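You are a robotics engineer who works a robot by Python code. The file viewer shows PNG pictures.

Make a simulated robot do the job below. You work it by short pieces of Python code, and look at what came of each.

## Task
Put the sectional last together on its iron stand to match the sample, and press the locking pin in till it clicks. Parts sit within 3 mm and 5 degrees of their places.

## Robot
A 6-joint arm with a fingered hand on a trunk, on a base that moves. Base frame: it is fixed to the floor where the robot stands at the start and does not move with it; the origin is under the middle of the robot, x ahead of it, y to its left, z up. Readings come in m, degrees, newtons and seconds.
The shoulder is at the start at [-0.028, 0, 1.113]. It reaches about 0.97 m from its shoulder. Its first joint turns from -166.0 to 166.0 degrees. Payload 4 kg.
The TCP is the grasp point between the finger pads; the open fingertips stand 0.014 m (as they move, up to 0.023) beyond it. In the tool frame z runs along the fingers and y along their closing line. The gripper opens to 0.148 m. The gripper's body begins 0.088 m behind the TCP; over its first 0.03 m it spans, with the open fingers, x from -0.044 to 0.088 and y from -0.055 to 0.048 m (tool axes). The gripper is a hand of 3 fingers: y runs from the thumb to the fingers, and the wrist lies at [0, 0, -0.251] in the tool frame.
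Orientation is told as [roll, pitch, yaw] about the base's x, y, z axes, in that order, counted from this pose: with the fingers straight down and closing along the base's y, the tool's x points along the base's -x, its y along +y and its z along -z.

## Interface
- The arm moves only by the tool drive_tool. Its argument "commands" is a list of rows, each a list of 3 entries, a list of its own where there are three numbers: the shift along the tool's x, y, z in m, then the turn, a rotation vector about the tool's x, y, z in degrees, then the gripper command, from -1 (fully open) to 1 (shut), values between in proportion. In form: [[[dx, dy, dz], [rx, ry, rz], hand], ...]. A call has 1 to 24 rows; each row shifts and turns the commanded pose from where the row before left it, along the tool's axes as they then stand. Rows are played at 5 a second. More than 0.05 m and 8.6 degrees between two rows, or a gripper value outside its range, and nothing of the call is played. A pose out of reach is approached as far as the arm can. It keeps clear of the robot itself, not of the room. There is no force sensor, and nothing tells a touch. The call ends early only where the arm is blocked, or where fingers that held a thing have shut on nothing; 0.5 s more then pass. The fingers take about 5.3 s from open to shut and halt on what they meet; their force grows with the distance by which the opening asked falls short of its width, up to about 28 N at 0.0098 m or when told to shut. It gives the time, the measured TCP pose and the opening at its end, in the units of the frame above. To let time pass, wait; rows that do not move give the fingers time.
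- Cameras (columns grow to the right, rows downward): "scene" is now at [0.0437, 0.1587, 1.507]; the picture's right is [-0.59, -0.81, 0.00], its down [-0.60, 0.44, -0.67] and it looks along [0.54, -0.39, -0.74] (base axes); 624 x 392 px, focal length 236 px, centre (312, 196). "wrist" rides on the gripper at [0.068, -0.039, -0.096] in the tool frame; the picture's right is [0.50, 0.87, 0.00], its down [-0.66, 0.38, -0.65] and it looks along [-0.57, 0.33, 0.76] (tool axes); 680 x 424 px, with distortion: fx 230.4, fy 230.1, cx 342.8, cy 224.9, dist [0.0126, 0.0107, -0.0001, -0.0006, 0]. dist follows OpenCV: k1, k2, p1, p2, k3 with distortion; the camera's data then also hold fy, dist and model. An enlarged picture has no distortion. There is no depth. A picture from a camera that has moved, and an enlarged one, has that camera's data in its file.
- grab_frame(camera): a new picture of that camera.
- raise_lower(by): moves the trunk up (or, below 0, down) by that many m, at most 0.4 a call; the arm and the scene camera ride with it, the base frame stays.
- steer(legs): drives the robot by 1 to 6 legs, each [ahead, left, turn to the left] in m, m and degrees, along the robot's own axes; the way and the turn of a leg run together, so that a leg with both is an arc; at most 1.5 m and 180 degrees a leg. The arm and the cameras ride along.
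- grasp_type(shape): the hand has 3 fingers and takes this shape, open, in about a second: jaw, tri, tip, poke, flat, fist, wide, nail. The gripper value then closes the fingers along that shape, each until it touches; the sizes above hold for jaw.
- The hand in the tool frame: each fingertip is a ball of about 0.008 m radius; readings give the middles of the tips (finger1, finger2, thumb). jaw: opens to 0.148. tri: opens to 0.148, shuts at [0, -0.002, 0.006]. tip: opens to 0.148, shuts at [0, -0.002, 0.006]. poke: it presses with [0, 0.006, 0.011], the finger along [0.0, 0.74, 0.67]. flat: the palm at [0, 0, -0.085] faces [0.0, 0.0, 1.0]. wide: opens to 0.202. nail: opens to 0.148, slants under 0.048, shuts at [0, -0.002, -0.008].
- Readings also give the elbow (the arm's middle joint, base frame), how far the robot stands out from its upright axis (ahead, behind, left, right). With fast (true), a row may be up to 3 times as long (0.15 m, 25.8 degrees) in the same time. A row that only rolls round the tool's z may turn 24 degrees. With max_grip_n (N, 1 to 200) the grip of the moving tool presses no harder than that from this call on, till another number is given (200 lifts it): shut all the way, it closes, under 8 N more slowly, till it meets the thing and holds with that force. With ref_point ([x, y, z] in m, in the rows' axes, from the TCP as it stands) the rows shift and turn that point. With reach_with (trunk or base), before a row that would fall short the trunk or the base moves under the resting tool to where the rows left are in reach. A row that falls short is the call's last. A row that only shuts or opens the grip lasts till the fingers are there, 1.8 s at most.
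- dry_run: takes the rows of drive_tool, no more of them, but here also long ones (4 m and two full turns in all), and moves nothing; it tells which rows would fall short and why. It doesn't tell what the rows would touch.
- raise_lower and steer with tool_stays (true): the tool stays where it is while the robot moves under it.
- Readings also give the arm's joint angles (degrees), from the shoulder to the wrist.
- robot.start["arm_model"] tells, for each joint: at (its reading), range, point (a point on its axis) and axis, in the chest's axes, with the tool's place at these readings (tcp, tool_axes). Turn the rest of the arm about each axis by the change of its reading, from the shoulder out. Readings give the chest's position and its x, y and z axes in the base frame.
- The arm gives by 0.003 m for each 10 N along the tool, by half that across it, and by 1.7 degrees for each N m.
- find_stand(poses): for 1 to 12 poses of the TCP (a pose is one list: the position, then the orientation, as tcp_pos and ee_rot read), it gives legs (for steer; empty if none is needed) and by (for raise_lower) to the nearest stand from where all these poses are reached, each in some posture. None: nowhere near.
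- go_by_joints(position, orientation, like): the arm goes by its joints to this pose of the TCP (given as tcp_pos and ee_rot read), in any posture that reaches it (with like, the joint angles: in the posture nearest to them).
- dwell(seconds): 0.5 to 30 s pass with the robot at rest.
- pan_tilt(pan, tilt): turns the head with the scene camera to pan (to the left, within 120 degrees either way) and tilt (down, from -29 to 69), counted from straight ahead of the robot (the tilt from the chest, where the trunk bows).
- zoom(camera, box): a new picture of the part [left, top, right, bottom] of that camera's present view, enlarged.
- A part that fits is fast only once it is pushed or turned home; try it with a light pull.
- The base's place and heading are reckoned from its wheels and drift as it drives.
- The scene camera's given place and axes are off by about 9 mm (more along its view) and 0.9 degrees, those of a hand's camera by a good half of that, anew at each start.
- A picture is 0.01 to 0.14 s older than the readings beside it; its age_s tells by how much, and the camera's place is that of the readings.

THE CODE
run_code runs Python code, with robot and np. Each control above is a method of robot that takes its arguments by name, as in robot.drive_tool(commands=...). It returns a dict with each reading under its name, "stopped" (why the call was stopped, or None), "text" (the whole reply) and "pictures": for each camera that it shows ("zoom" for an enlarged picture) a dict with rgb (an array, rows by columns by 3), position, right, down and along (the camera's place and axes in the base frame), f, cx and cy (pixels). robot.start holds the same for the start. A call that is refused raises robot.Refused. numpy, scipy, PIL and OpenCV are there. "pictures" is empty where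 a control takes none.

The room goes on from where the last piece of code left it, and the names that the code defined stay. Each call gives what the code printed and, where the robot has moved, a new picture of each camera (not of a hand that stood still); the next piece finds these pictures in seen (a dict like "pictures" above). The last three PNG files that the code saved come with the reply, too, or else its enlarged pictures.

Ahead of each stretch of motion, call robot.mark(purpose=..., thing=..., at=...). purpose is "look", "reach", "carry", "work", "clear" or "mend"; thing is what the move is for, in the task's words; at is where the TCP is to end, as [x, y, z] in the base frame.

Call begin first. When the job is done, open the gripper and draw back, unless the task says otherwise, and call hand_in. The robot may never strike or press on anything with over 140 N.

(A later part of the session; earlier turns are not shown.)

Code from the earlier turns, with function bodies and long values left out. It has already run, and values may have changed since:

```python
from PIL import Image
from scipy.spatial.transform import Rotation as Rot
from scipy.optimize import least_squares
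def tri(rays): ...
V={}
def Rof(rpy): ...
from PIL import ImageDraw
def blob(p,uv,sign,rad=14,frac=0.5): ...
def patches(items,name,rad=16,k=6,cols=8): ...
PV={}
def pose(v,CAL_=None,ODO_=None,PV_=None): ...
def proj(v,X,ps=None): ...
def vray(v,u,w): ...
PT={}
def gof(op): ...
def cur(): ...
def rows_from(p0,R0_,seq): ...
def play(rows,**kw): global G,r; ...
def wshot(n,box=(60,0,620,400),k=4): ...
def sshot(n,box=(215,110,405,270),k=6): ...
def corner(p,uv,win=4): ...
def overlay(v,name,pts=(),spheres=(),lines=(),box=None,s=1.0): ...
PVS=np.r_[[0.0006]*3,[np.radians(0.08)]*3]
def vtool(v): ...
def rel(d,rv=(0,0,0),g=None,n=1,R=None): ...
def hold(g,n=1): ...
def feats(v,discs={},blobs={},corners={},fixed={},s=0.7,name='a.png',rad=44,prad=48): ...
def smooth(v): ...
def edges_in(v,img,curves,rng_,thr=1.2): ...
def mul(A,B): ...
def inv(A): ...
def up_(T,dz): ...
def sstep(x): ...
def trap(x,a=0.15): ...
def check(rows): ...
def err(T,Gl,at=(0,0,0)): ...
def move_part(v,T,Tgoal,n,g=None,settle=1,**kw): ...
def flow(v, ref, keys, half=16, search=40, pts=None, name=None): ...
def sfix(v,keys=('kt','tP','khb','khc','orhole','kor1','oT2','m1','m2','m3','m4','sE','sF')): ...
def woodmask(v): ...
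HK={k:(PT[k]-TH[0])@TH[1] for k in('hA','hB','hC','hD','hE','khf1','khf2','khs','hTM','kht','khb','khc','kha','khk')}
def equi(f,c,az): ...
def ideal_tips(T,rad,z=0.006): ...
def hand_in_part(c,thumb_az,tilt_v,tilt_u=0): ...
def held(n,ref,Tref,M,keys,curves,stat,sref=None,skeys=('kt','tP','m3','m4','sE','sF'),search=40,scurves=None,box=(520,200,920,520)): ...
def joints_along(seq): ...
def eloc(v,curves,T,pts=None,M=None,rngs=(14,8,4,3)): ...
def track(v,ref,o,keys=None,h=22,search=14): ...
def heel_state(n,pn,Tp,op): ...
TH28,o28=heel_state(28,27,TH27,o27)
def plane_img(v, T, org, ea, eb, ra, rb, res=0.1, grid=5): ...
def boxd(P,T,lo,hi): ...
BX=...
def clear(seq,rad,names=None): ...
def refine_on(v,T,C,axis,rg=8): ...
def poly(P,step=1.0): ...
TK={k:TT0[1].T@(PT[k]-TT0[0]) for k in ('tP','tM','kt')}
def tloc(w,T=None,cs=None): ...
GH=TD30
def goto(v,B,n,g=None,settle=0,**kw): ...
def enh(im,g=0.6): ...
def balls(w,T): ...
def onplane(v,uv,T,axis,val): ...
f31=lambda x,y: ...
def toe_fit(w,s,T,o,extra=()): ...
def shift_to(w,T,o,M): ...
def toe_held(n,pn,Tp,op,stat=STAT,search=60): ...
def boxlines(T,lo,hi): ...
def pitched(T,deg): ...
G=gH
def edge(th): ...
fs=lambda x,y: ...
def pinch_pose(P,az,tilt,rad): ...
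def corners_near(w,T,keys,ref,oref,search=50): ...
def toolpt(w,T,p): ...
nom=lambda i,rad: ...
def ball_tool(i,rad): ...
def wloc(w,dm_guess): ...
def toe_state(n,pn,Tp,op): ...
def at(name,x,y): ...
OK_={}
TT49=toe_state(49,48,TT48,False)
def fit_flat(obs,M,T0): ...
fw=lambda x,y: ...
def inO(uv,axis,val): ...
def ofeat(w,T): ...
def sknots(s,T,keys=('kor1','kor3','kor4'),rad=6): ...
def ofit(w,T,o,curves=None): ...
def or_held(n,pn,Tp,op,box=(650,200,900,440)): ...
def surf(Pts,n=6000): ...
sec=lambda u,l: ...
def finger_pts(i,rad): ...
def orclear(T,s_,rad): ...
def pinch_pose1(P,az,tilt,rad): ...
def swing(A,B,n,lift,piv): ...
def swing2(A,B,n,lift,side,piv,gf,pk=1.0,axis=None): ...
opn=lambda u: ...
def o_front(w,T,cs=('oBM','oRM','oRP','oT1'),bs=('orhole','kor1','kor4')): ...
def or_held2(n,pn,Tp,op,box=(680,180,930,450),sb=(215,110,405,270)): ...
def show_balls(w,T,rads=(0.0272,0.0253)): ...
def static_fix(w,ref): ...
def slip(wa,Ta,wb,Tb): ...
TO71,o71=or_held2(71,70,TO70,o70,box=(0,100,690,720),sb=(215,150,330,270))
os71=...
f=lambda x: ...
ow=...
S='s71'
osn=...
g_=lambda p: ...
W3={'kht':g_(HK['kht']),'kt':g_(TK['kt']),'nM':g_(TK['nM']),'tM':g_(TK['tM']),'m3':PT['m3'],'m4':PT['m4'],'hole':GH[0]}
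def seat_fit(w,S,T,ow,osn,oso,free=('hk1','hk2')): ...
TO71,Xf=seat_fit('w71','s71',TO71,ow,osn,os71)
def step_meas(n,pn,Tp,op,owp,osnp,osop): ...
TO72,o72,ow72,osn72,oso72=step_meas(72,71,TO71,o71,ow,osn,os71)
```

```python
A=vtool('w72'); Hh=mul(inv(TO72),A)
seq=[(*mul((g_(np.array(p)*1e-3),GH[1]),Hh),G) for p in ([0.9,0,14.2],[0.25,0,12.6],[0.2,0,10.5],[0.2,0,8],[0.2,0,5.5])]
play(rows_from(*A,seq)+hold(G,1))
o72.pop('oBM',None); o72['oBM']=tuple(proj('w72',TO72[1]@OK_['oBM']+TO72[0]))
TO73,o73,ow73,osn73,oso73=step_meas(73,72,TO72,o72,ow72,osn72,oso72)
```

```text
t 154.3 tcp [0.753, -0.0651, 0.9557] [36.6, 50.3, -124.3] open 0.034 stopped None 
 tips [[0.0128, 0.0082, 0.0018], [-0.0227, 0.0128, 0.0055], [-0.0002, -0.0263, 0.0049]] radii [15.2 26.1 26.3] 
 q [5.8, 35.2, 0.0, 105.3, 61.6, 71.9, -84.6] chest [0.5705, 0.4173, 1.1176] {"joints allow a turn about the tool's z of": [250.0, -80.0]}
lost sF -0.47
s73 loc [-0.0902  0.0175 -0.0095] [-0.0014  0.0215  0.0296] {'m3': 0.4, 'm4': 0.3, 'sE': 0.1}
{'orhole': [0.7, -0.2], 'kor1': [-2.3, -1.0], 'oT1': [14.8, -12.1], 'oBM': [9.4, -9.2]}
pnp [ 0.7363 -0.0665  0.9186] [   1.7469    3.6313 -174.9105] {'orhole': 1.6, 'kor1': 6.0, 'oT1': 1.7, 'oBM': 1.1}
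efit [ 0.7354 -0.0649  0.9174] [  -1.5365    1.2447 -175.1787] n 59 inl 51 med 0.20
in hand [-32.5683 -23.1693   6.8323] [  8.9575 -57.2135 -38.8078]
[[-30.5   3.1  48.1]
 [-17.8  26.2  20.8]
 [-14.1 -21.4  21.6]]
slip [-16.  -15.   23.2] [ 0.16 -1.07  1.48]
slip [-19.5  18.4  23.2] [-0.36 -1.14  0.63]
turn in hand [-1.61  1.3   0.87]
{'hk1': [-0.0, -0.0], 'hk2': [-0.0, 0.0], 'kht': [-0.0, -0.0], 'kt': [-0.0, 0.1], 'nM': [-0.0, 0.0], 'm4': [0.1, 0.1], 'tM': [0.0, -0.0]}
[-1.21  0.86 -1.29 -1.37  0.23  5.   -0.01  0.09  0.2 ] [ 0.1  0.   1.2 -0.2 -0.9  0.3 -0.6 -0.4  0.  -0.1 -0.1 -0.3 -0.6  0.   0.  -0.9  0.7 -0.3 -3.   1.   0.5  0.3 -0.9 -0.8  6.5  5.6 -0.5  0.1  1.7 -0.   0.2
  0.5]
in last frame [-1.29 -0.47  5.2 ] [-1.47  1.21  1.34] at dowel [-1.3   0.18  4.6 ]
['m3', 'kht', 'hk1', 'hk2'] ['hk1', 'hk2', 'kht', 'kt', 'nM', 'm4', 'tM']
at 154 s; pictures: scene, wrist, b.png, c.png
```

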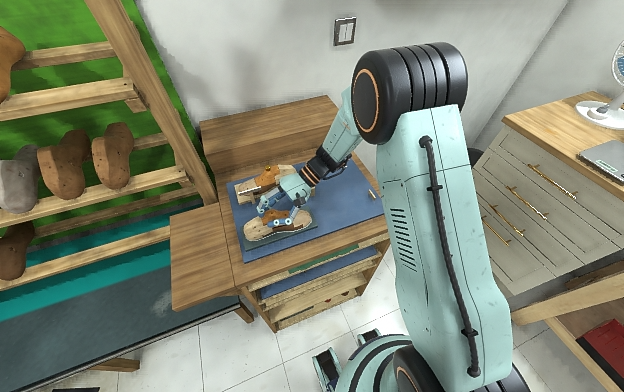

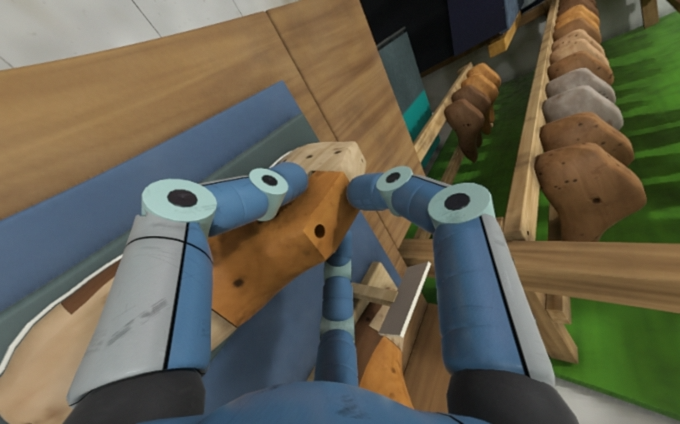

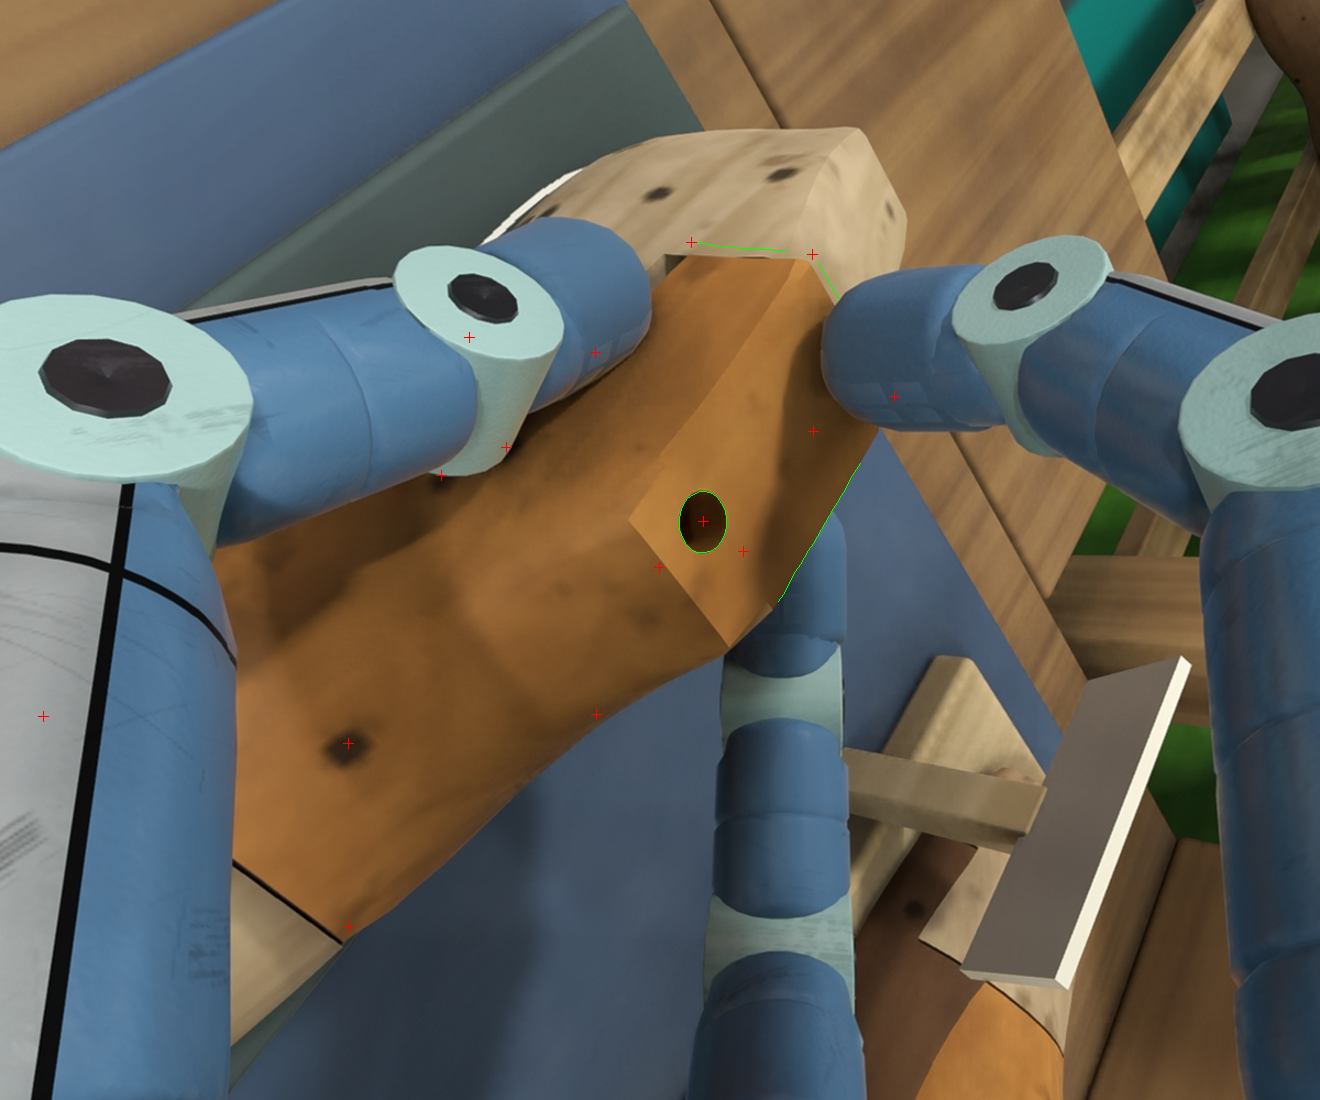

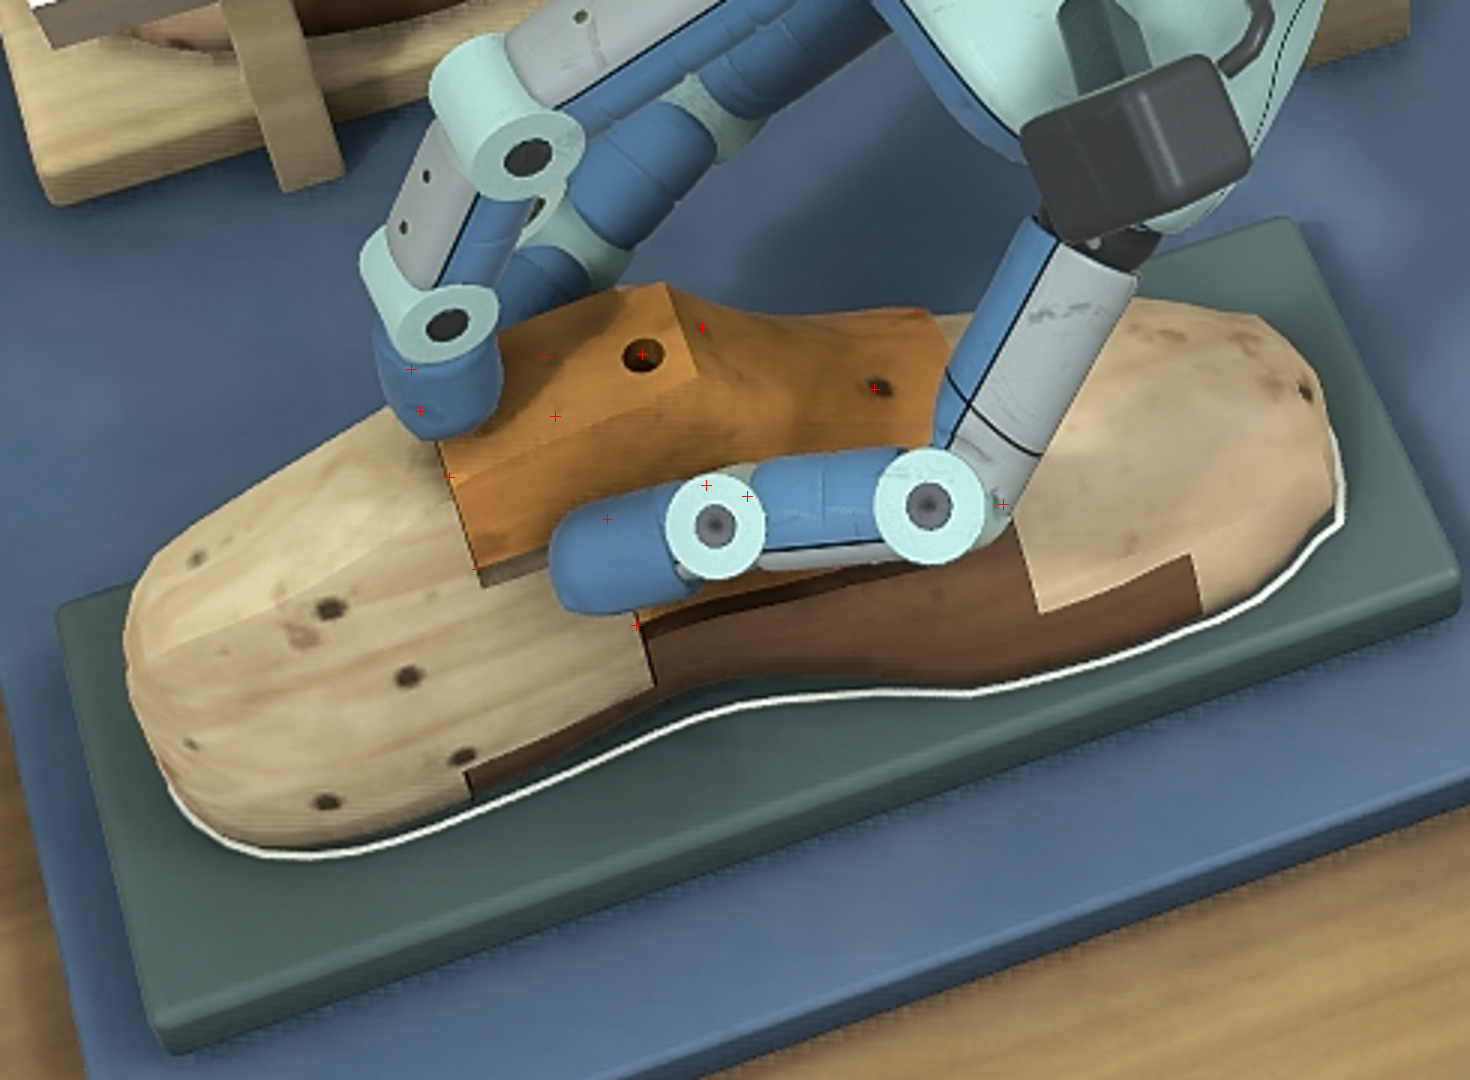

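```python
play(rel([0,0,-0.003],n=2))
robot.mark(purpose='clear',thing='orange instep piece of the last',at=[float(a) for a in cur()[0]])
play(hold(gof(0.056),1))
wshot('w74'); sshot('s74',(215,150,330,270)); PV['w74']=PV['w73'].copy(); PV['s74']=PV['s72'].copy()
overlay('w74','b.png',pts=[g_(p) for p in OK_.values()],box=(400,450,1600,1450),s=1.1)
overlay('s74','c.png',pts=[g_(p) for p in OK_.values()],box=(130,260,620,620),s=3)
```

```text
t 155.0 tcp [0.7542, -0.0652, 0.9533] [36.6, 50.4, -124.3] open 0.034 stopped None 
 tips [[0.0128, 0.0082, 0.0018], [-0.0227, 0.0128, 0.0055], [-0.0002, -0.0263, 0.0049]] radii [15.2 26.1 26.3] 
 q [5.8, 35.5, 0.0, 105.3, 61.7, 71.8, -84.9] chest [0.5704, 0.4173, 1.1176] {"joints allow a turn about the tool's z of": [250.0, -80.0]}
t 156.1 tcp [0.7542, -0.0654, 0.953] [36.5, 50.4, -124.3] open 0.0552 stopped None 
 tips [[0.0302, 0.0178, 0.0072], [-0.0315, 0.0178, 0.0052], [0.0008, -0.0362, 0.0056]] radii [35.1 36.2 36.2] 
 q [5.8, 35.5, 0.0, 105.3, 61.7, 71.7, -84.9] chest [0.5705, 0.4172, 1.1176] {"joints allow a turn about the tool's z of": [250.0, -80.0]}
at 156 s; pictures: scene, wrist, b.png, c.png
```

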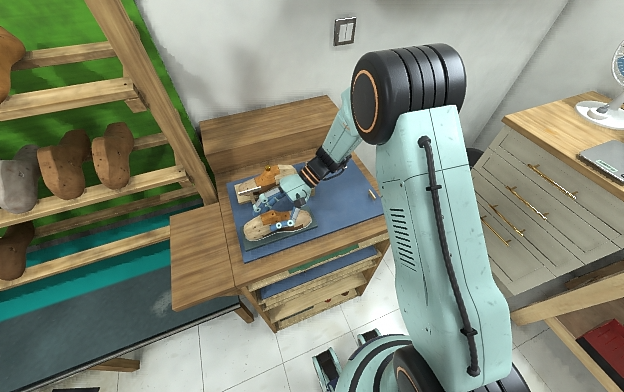

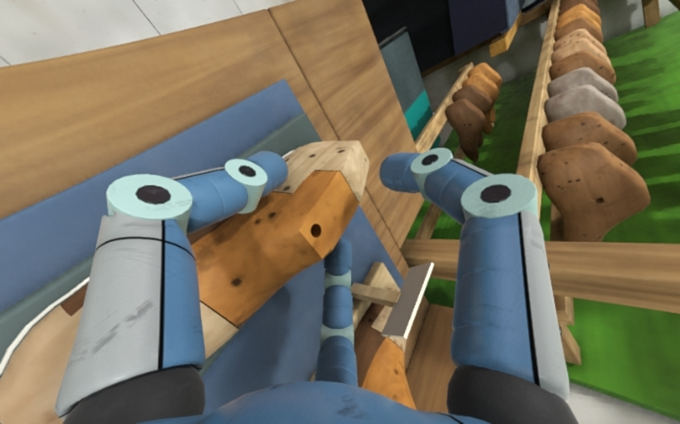

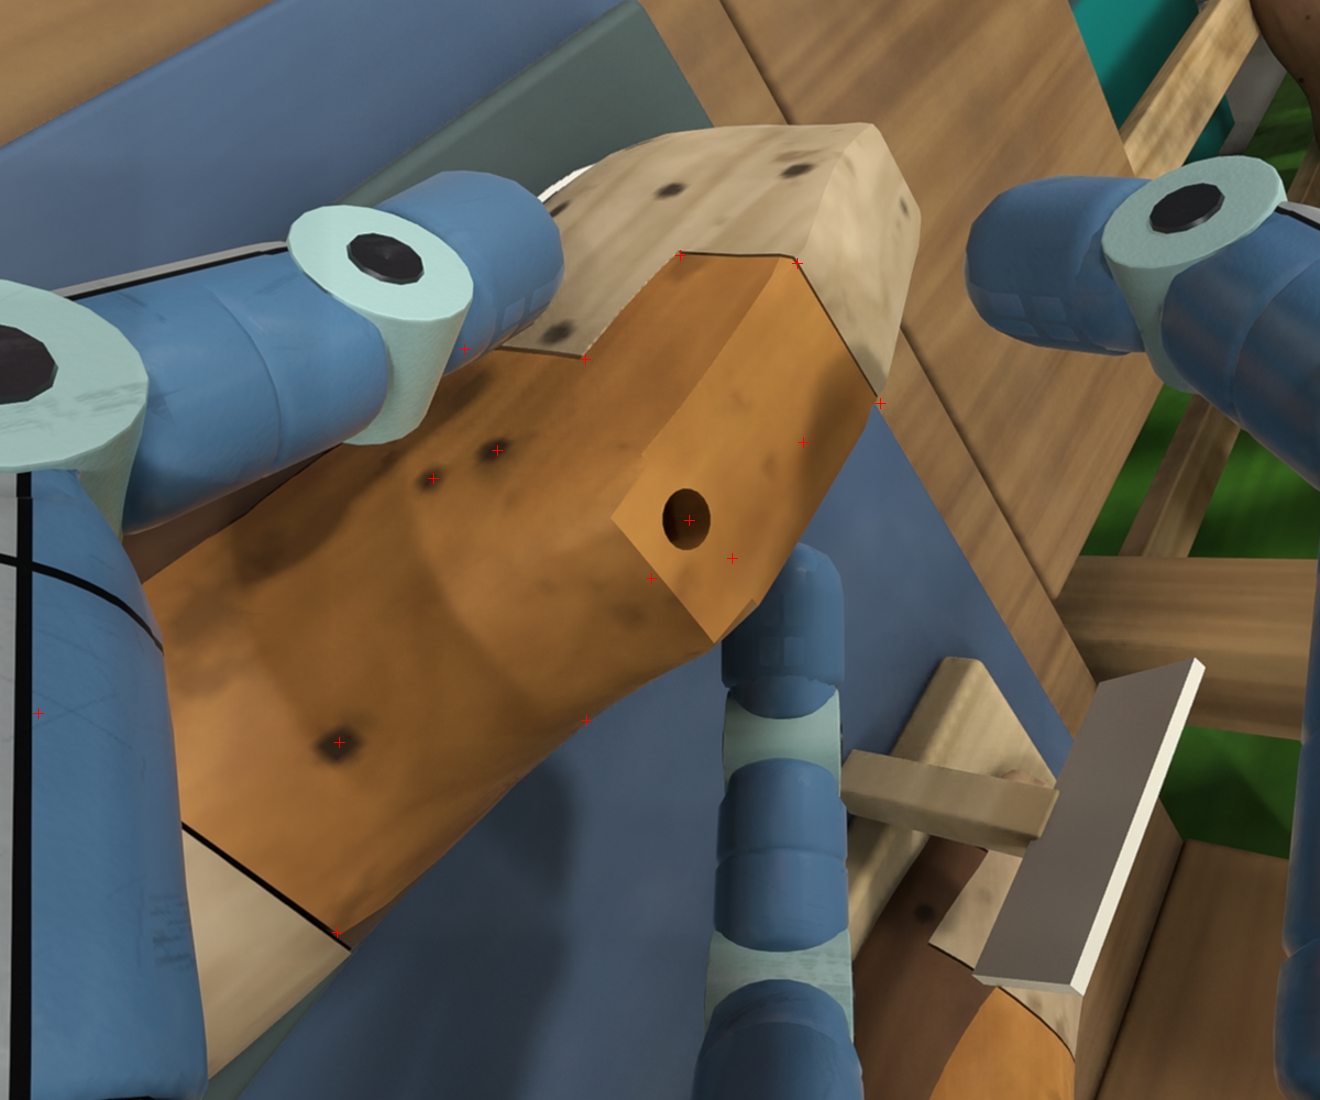

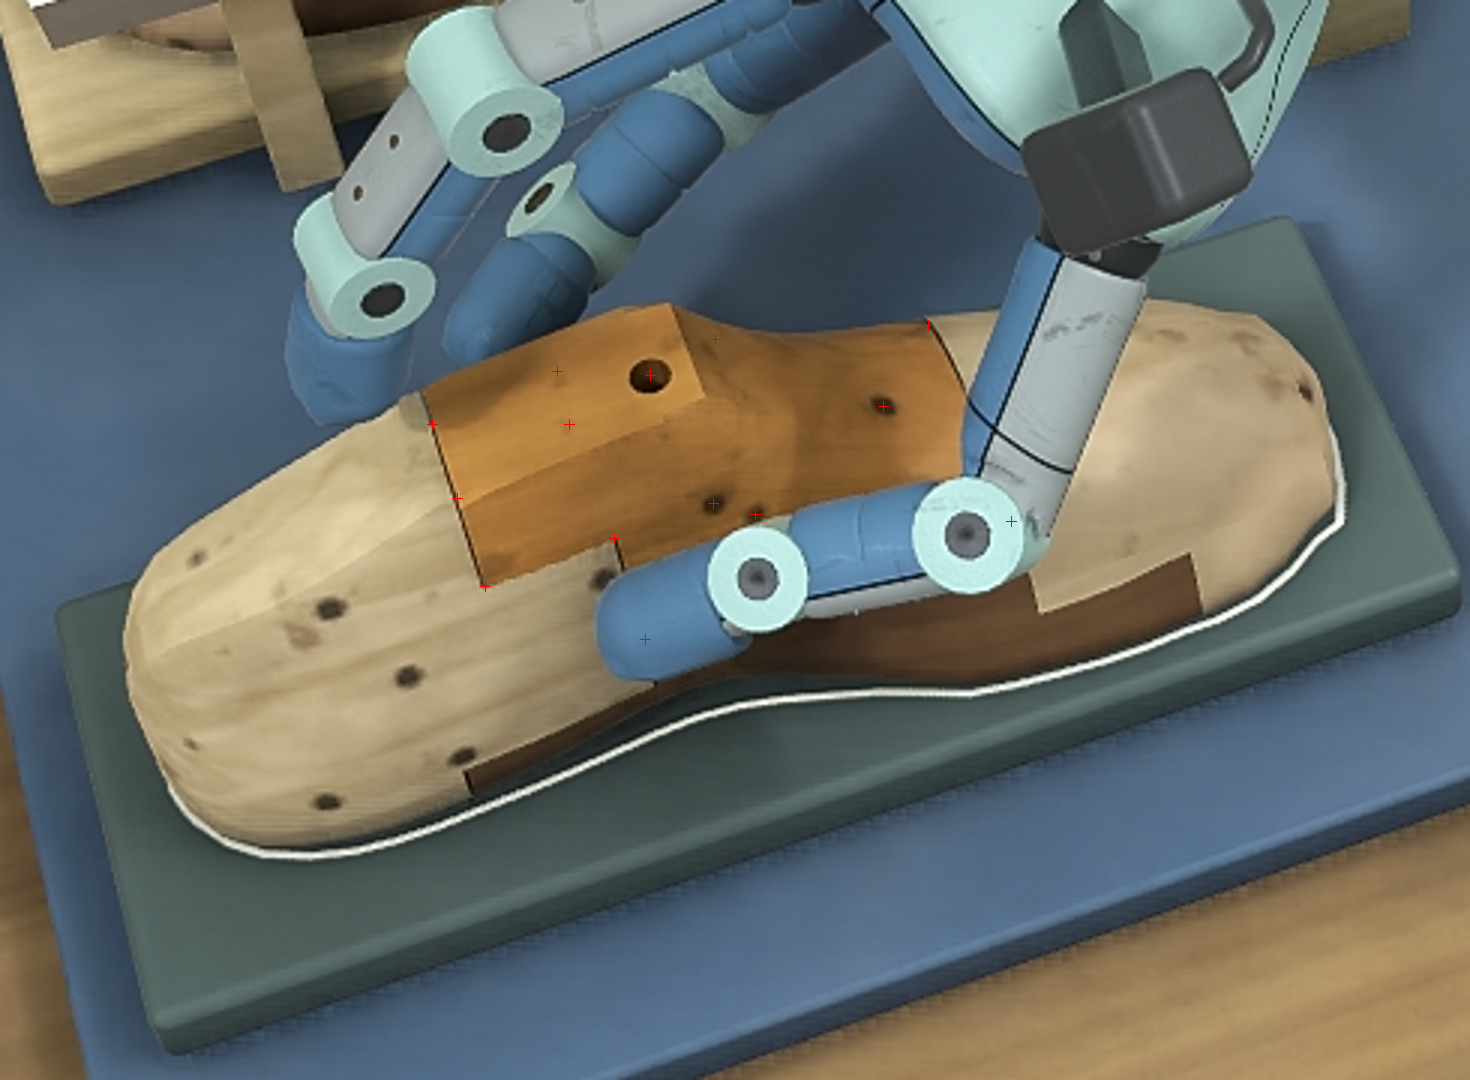

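```python
pc=np.array([0.591,-0.166,0.925]); ims=[]
for v in V:
    try:
        t_,Rc=pose(v); z=(pc-t_)@Rc[:,2]
        if z<0.02 or V[v]['cam']!='wrist': continue
        uv=proj(v,pc); h,w_=V[v]['rgb'].shape[:2]
        if 60<uv[0]<w_-60 and 60<uv[1]<h-60:
            rad=int(V[v]['f']*0.032/z); im=Image.fromarray(V[v]['rgb']).crop((int(uv[0]-rad),int(uv[1]-rad),int(uv[0]+rad),int(uv[1]+rad))).resize((220,220),Image.BICUBIC); ImageDraw.Draw(im).text((2,2),v,fill='yellow'); ims.append(im)
    except Exception as e: pass
W=Image.new('RGB',(1540,220*((len(ims)+6)//7)))
for i,im in enumerate(ims): W.paste(im,(220*(i%7),220*(i//7)))
W.save('a.png')
```

```text
at 156 s; pictures: a.png
```

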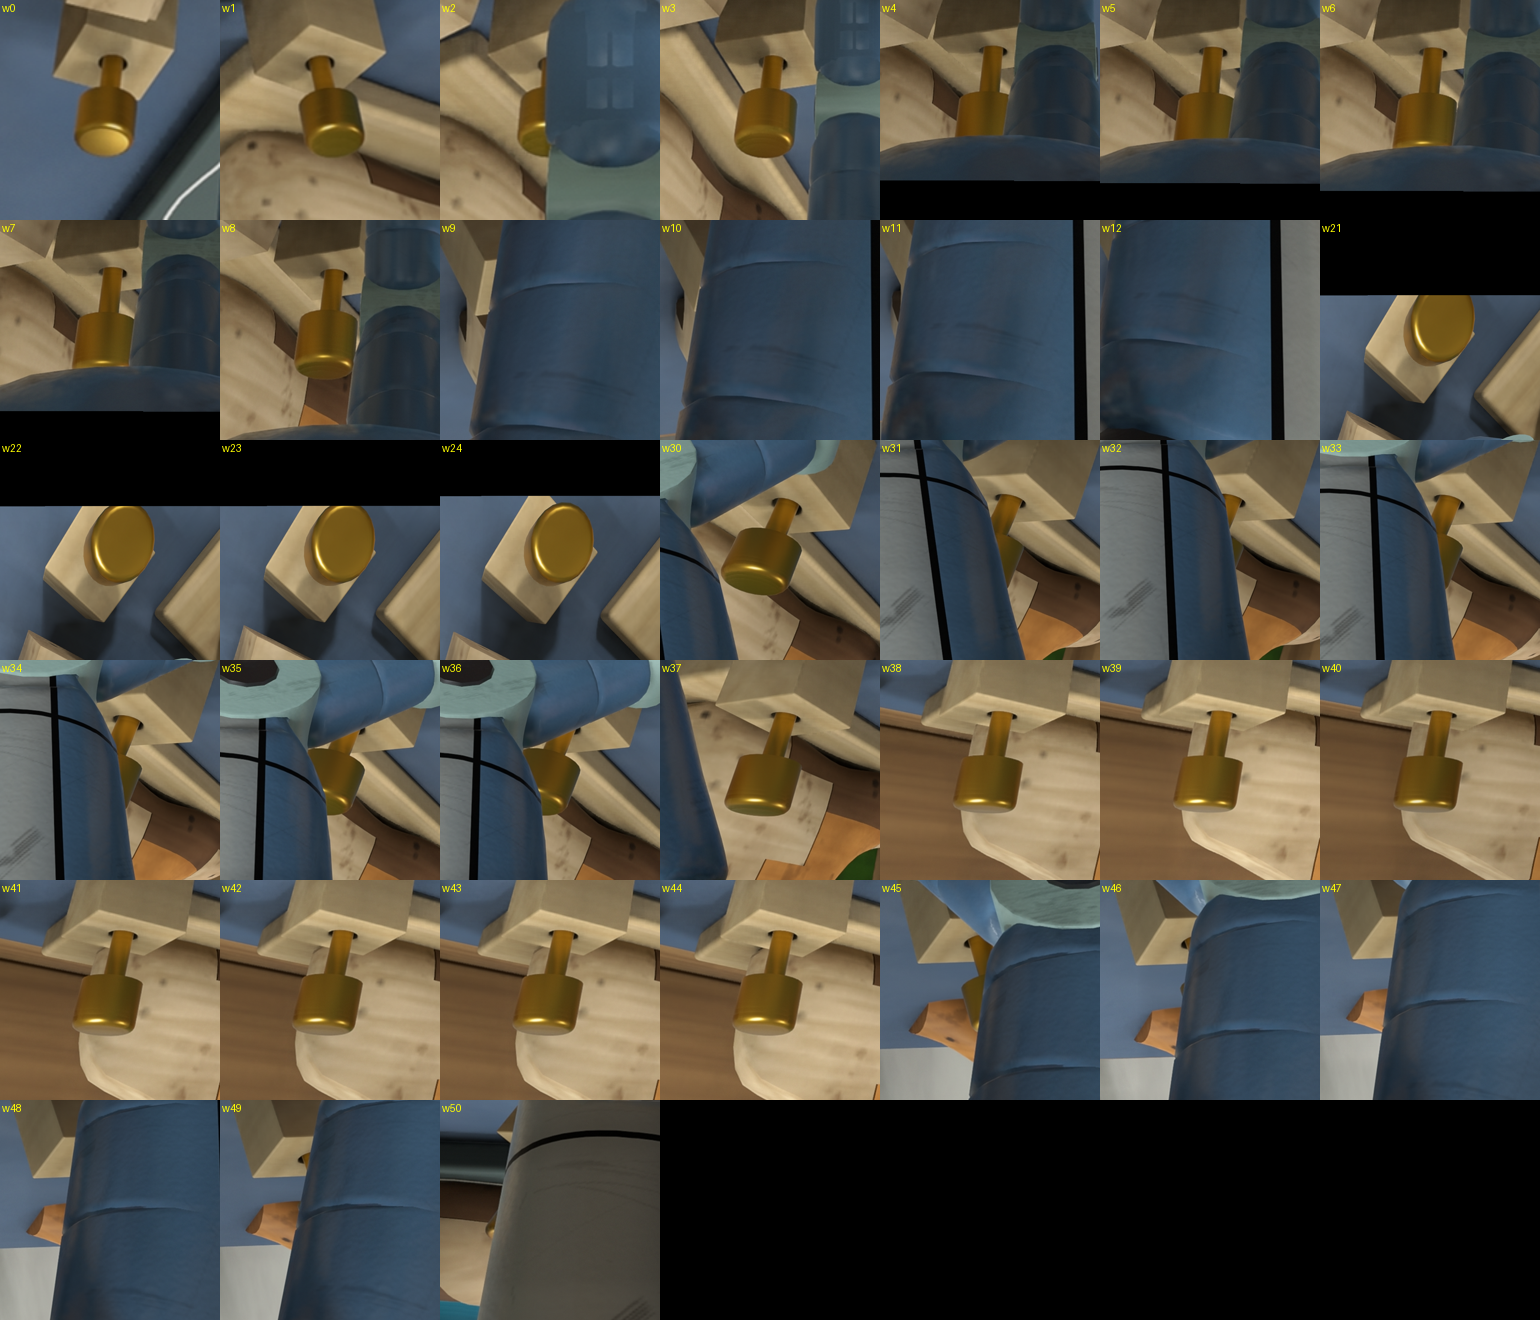

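```python
def pin_curves(v,c,a,dims,sh=(5,12),parts=(0,1,2,3,4,5)):
    R,H,rf,rs=dims; o,_=pose(v); a=a/np.linalg.norm(a); d=o-c; h=d@a; e1=d-h*a; D=np.linalg.norm(e1); e1/=D; e2=np.cross(a,e1)
    def side(rad,z0,z1,sg,n):
        th=np.arccos(rad/D); return c+rad*(np.cos(th)*e1+sg*np.sin(th)*e2)+np.linspace(z0,z1,n)[:,None]*a
    th=np.radians(np.linspace(-75,75,22))[:,None]; rim=c+R*(np.cos(th)*e1+np.sin(th)*e2)
    th=np.radians(np.linspace(100,260,24))[:,None]; er=np.cos(th)*e1+np.sin(th)*e2; cc=c+(R-rf)*er+(H-rf)*a; dd=o-cc
    ph=np.arctan2(-(dd*er).sum(1),dd@a)[:,None]; top=cc+rf*(np.cos(ph)*er+np.sin(ph)*a)
    n=max(6,int(sh[1]-sh[0]))
    C=[side(R,0.001,H-rf-0.0005,1,12),side(R,0.001,H-rf-0.0005,-1,12),side(rs,-sh[0]*1e-3,-sh[1]*1e-3,1,n),side(rs,-sh[0]*1e-3,-sh[1]*1e-3,-1,n),rim,top]
    return [C[i] for i in parts]
def pin_fit(views,c,a,dims,fit_dims=True,rngs=(10,6,4,3),free_t=0.0003,aprior=None):
    imgs={v:smooth(v) for v in views}; x=np.zeros(9+3*len(views)); a0=a/a[2]
    def un(x): return c+x[:3],a0+[x[3]*30,x[4]*30,0],np.array(dims)+x[5:9]*fit_dims
    for rg in rngs:
        D={v:edges_in(v,imgs[v],pin_curves(v,un(x)[0]+x[9+3*i:12+3*i],*un(x)[1:],**views[v]),rg if v[0]=='w' else max(2,rg/2)) for i,v in enumerate(views)}
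        def f(x):
            res=[x[9:]/free_t*2,x[5:9]/0.002]
            if aprior: res.append(x[3:5]*30/aprior)
            for i,v in enumerate(views):
                C=pin_curves(v,un(x)[0]+x[9+3*i:12+3*i],*un(x)[1:],**views[v]); X=np.array([C[p][q] for p,q,_,_ in D[v]])
                res.append(((proj(v,X)-np.array([e[2] for e in D[v]]))*np.array([e[3] for e in D[v]])).sum(1)*(1 if v[0]=='w' else 1.5))
            return np.concatenate(res)
        s=least_squares(f,x,x_scale=1e-3,loss='cauchy',f_scale=max(0.7,rg/4)); x=s.x
    c2,a2,d2=un(x); print('pin',np.round(c2,4),'lean',np.round(np.degrees(a2[:2]),2),'dims',np.round(d2*1e3,2),'med %.2f'%np.median(np.abs(s.fun)),'inl',int((np.abs(s.fun)<1).sum()),len(s.fun)); return c2,a2/np.linalg.norm(a2),d2
vs={'w1':dict(sh=(9,12)),'w3':dict(sh=(8,12)),'w8':dict(sh=(5,12),parts=(2,3,4,5)),'w30':dict(sh=(8,12)),'w37':dict(sh=(5,12)),'w39':dict(sh=(4,12)),'w41':dict(sh=(4,12)),'s57':dict(parts=(0,1,4,5))}
c0,a0,dims=pin_fit(vs,np.array([0.591,-0.166,0.9225]),np.array([0,0,1.]),[0.0085,0.014,0.002,0.0029],rngs=(14,10,6,4,3))
def pin_show(vs,c,a,dims,name='a.png',half=0.026,px=390,ctr_=None,pts=()):
    ims=[]
    for v in vs:
        t_,Rc=pose(v); cc=c if ctr_ is None else ctr_; z=(cc-t_)@Rc[:,2]; uv=proj(v,cc).astype(int); rad=int(V[v]['f']*half/z)
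        ims.append(overlay(v,name,pts=pts,lines=pin_curves(v,c,a,dims,**vs[v]),box=(uv[0]-rad,uv[1]-rad,uv[0]+rad,uv[1]+rad),s=px/2/rad))
    m=max(1,1560//px); W=Image.new('RGB',(px*min(m,len(ims)),px*((len(ims)+m-1)//m)))
    for i,im in enumerate(ims): W.paste(im,(px*(i%m),px*(i//m)))
    W.save(name)
pin_show(vs,c0,a0,dims); print({k:PT[k] for k in PT if k.startswith('blk')})
```

```text
pin [ 0.5916 -0.1669  0.9225] lean [0.02 0.07] dims [ 8.41 13.07  2.15  2.87] med 0.18 inl 623 659
{'blk': array([ 0.6048, -0.1529,  0.868 ]), 'blkA': array([ 0.578 , -0.1564,  0.868 ]), 'blkB': array([ 0.6053, -0.1542,  0.868 ]), 'blkC': array([ 0.5765, -0.1533,  0.9083]), 'blkD': array([ 0.5814, -0.1646,  0.8684])}
at 156 s; pictures: a.png
```

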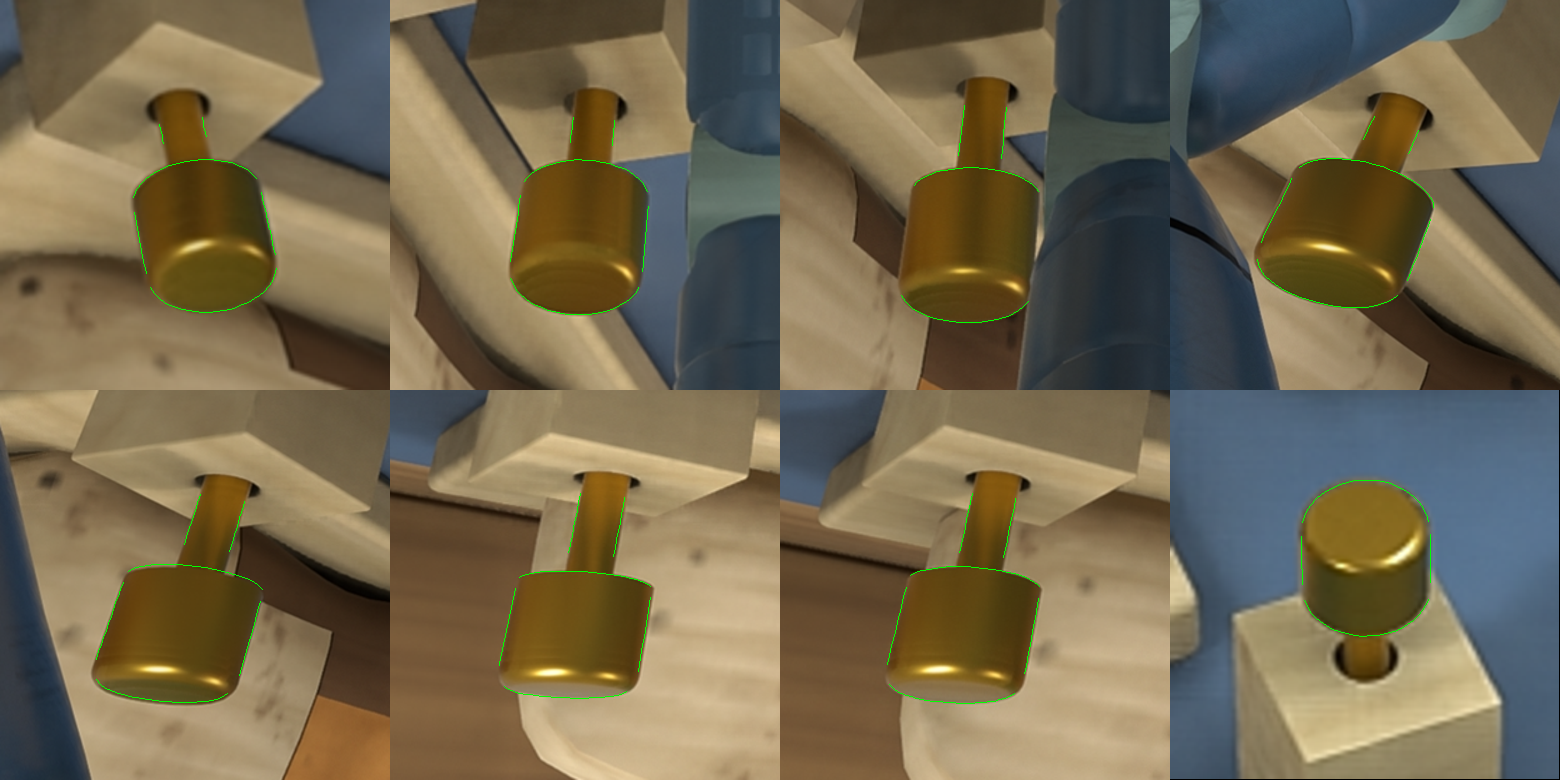

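```python
o74=o_front('w74',GH,cs=(),bs=('orhole','kor1','kor4','kor3')); Ts=shift_to('w74',GH,o74,OK_); print((Ts[0]-GH[0])*1e3); PV['w74'][:3]+=GH[0]-Ts[0]
CH=np.array([0.0007,0,0.0099]); A=vtool('w74'); Rp=Rof([0,0,160]); GP=(c0+[0,0,0.0085]-Rp@CH,Rp); B=up_(GP,0.010)
BX['orange']=(GH,(-34,-16,0),(12,19,41.2)); BX['orange2']=(GH,(12,-22,0),(50,24,25)); BX['pin']=((np.zeros(3),np.eye(3)),(584,-174.5,900),(599,-159.5,935.6))
BX['sample']=((np.zeros(3),np.eye(3)),(622,-280,860),(830,-205,955)); BX['sign']=((np.zeros(3),np.eye(3)),(735,-205,860),(825,-175,962))
n=20; rv=Rot.from_matrix(B[1]@A[1].T).as_rotvec(); print(np.degrees(np.linalg.norm(rv))); a,b=A[0]+A[1]@CH,B[0]+B[1]@CH; seq=[]; rads=[]
for u in np.arange(1,n+1)/n:
    s_=float(trap((u-0.14)/0.72,0.25)); p=a+(b-a)*s_; zt=0.992; p[2]=a[2]+(zt-a[2])*sstep(u/0.3)+(b[2]-zt)*sstep((u-0.62)/0.38)
    Q_=Rot.from_rotvec(rv*float(trap((u-0.06)/0.84))).as_matrix()@A[1]; op=0.056 if u<0.5 else 0.046; rads.append(op/2+0.008); seq.append((p-Q_@CH,Q_,gof(op)))
rows=rows_from(*A,seq); check(rows); Q=joints_along(seq); print(np.round(np.abs(np.diff(Q,axis=0)).max(0),1))
clear(seq,rads,['heel','orange','orange2','toe','pin','block','sample','sign','decoy'])
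print(np.array([orclear(GH,s_,ra) for s_,ra in zip(seq[:9],rads)]).T)
print(robot.dry_run(commands=rows)['text'])
joints_along(seq+[(np.array([0.7331,-0.0645,1.04]),Rp),(np.array([0.7331,-0.0645,0.97]),Rp)]);
```

```text
[-0.0835 -0.0113 -0.41  ]
81.05436827022642
20 rows; max step 0.017723630548953113 max turn 5.676076209399623
min [  0.4  20.3   0.   90.    0.1  51.7 -84.8   0. ] max [  6.151  35.354   0.    108.883  61.197  71.999  21.939   0.   ] end [ 0.4 29.6  0.  90.4  0.1 51.7 21.9  0. ]
[1.2 3.5 0.  2.5 5.8 3.1 8.2 0. ]
{'heel': (9.1, 0), 'orange': (4.6, 0), 'orange2': (4.6, 0), 'toe': (24.0, 0), 'pin': (11.8, 19), 'block': (24.7, 19), 'sample': (0.1, 19), 'sign': (43.6, 0), 'decoy': (65.5, 19)}
[[22.6 30.4 40.5 49.4 55.2 56.9 56.9 58.5 62.4]
 [ 6.4  7.6 10.2 14.1 21.  27.9 40.1 53.9 68. ]
 [ 6.7  9.3 13.2 18.  23.4 25.2 26.6 34.3 44.1]]
every row is in reach
fingertips at the last pose, as now bent (base frame): [[0.616, -0.191, 0.946], [0.559, -0.171, 0.946], [0.606, -0.131, 0.946]]
min [-18.4  13.3   0.   90.   -3.5  46.7 -84.8   0. ] max [  6.151  35.354   0.    108.883  61.197  71.999  42.622   0.   ] end [-18.   18.9   0.  106.6  -3.5  46.7  42.6   0. ]
at 156 s; pictures: scene, wrist, a.png
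```

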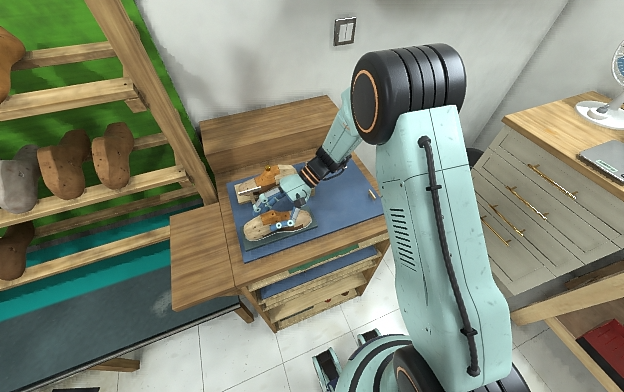

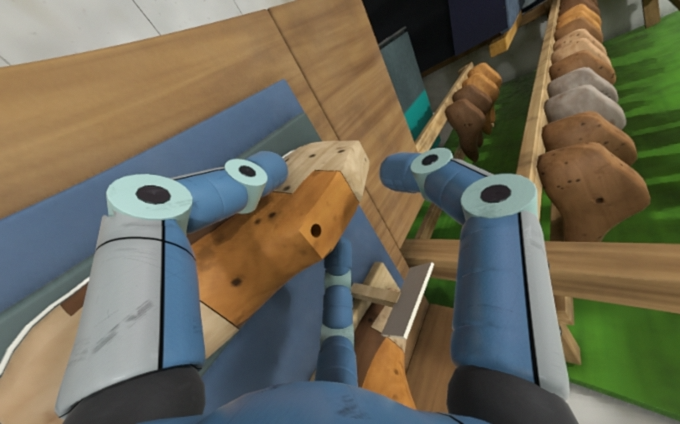

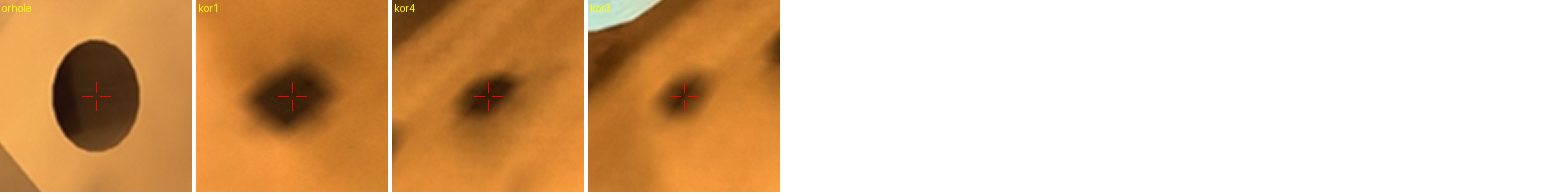

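```python
o_,d_=vray('s57',317,343); sp=o_+d_*(0.965-o_[2])/d_[2]; print(sp)
ims=[]
for v in V:
    try:
        t_,Rc=pose(v); z=(sp-t_)@Rc[:,2]
        if z<0.02 or not(V[v]['cam']=='wrist' or v in('s0','s1','s57')): continue
        uv=proj(v,sp); h,w_=V[v]['rgb'].shape[:2]
        if 30<uv[0]<w_-30 and 30<uv[1]<h-30:
            rad=int(V[v]['f']*0.032/z); im=Image.fromarray(V[v]['rgb']).crop((int(uv[0]-rad),int(uv[1]-rad),int(uv[0]+rad),int(uv[1]+rad))).resize((220,220),Image.BICUBIC); ImageDraw.Draw(im).text((2,2),v,fill='yellow'); ims.append(im)
    except Exception as e: pass
W=Image.new('RGB',(1540,220*((len(ims)+6)//7)))
for i,im in enumerate(ims): W.paste(im,(220*(i%7),220*(i//7)))
W.save('a.png')
for uv,z in (((484,385),0.91),((525,440),0.8827),((386,385),0.935),((357,397),0.935)):
    o_,d_=vray('s57',*uv); print(uv,o_+d_*(z-o_[2])/d_[2])
print(PT['sE'],PT['sF'])
```

```text
[ 0.7088 -0.2394  0.965 ]
(484, 385) [ 0.6207 -0.2326  0.91  ]
(525, 440) [ 0.6044 -0.2081  0.8827]
(386, 385) [ 0.6773 -0.2264  0.935 ]
(357, 397) [ 0.6945 -0.2226  0.935 ]
[ 0.6949 -0.2187  0.8968] [ 0.6622 -0.221   0.8969]
at 156 s; pictures: a.png
```

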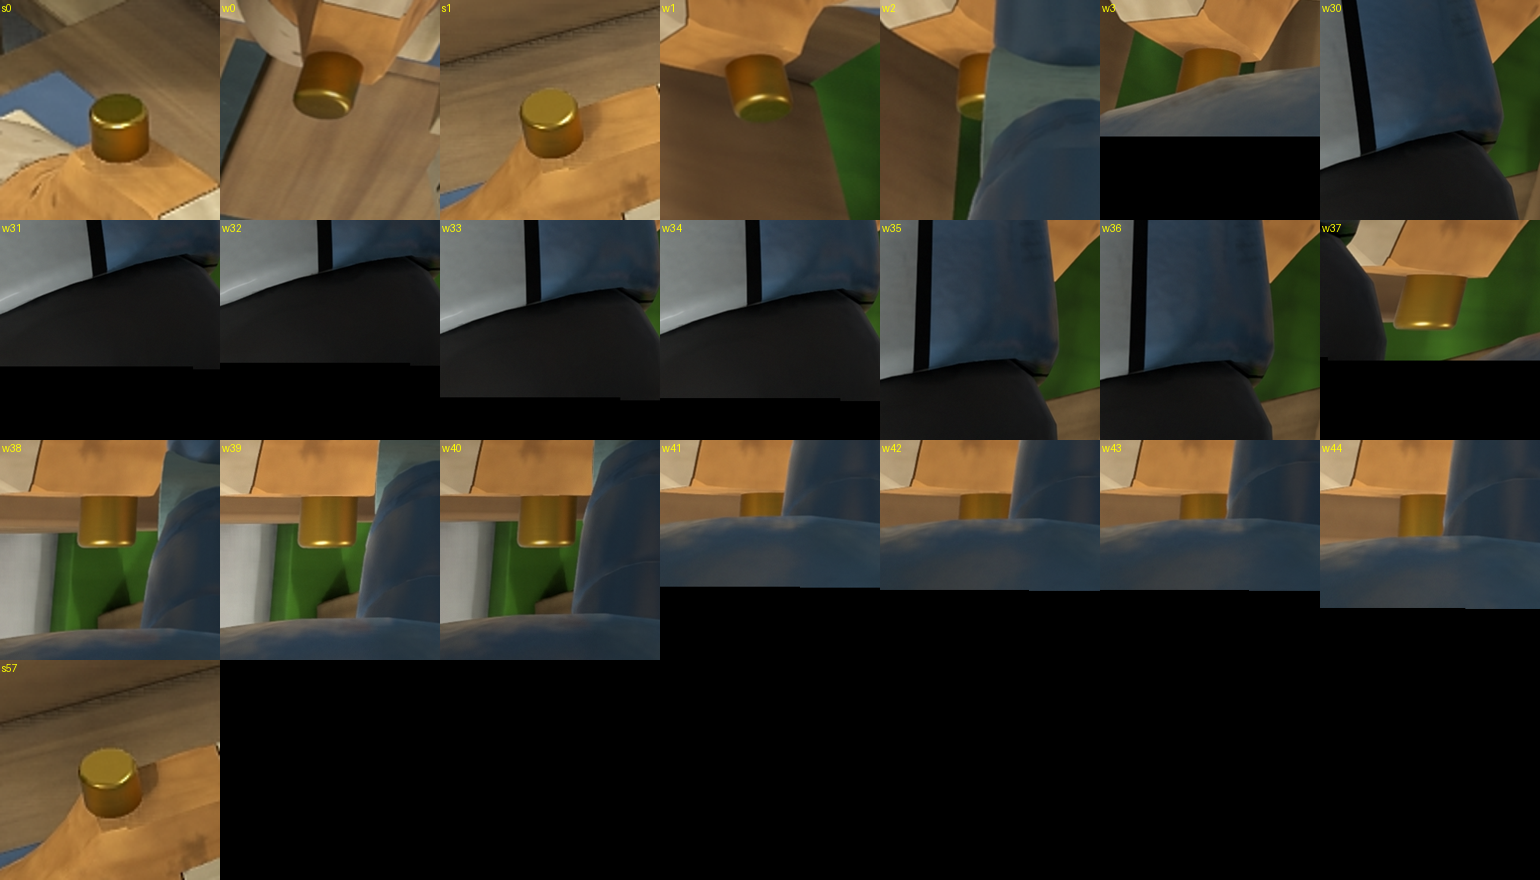

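```python
robot.mark(purpose='reach',thing='locking pin',at=[float(a) for a in GP[0]])
play(rows+hold(rows[-1][2],1))
wshot('w75'); sshot('s75'); sfix('s75',('m3','m4','sE','sF')); PV['w75']=np.zeros(6)
overlay('w75','b.png',pts=[g_(p) for p in OK_.values()]+[PT[k] for k in('blkA','blkB','blkC','sE','sF','m1')],lines=pin_curves('w75',c0,a0,dims),s=0.7)
overlay('s75','c.png',lines=pin_curves('s75',c0,a0,dims),box=(100,200,800,900),s=1.8)
```

```text
t 160.4 tcp [0.5937, -0.1643, 0.9513] [-0.3, -0.2, 159.6] open 0.0456 stopped None 
 tips [[0.0262, 0.0151, 0.0057], [-0.0274, 0.016, 0.0056], [-0.0001, -0.0307, 0.0064]] radii [30.2 31.7 30.7] 
 q [0.1, 29.4, 0.0, 90.7, 0.1, 52.0, 22.6] chest [0.5705, 0.4172, 1.1176] {"joints allow a turn about the tool's z of": [150.0, -190.0]}
s75 loc [-0.0761 -0.0316 -0.0495] [0.0014 0.0212 0.0278] {'m3': 0.4, 'm4': 0.2, 'sE': 0.1, 'sF': 0.1}
at 160 s; pictures: scene, wrist, b.png, c.png
```

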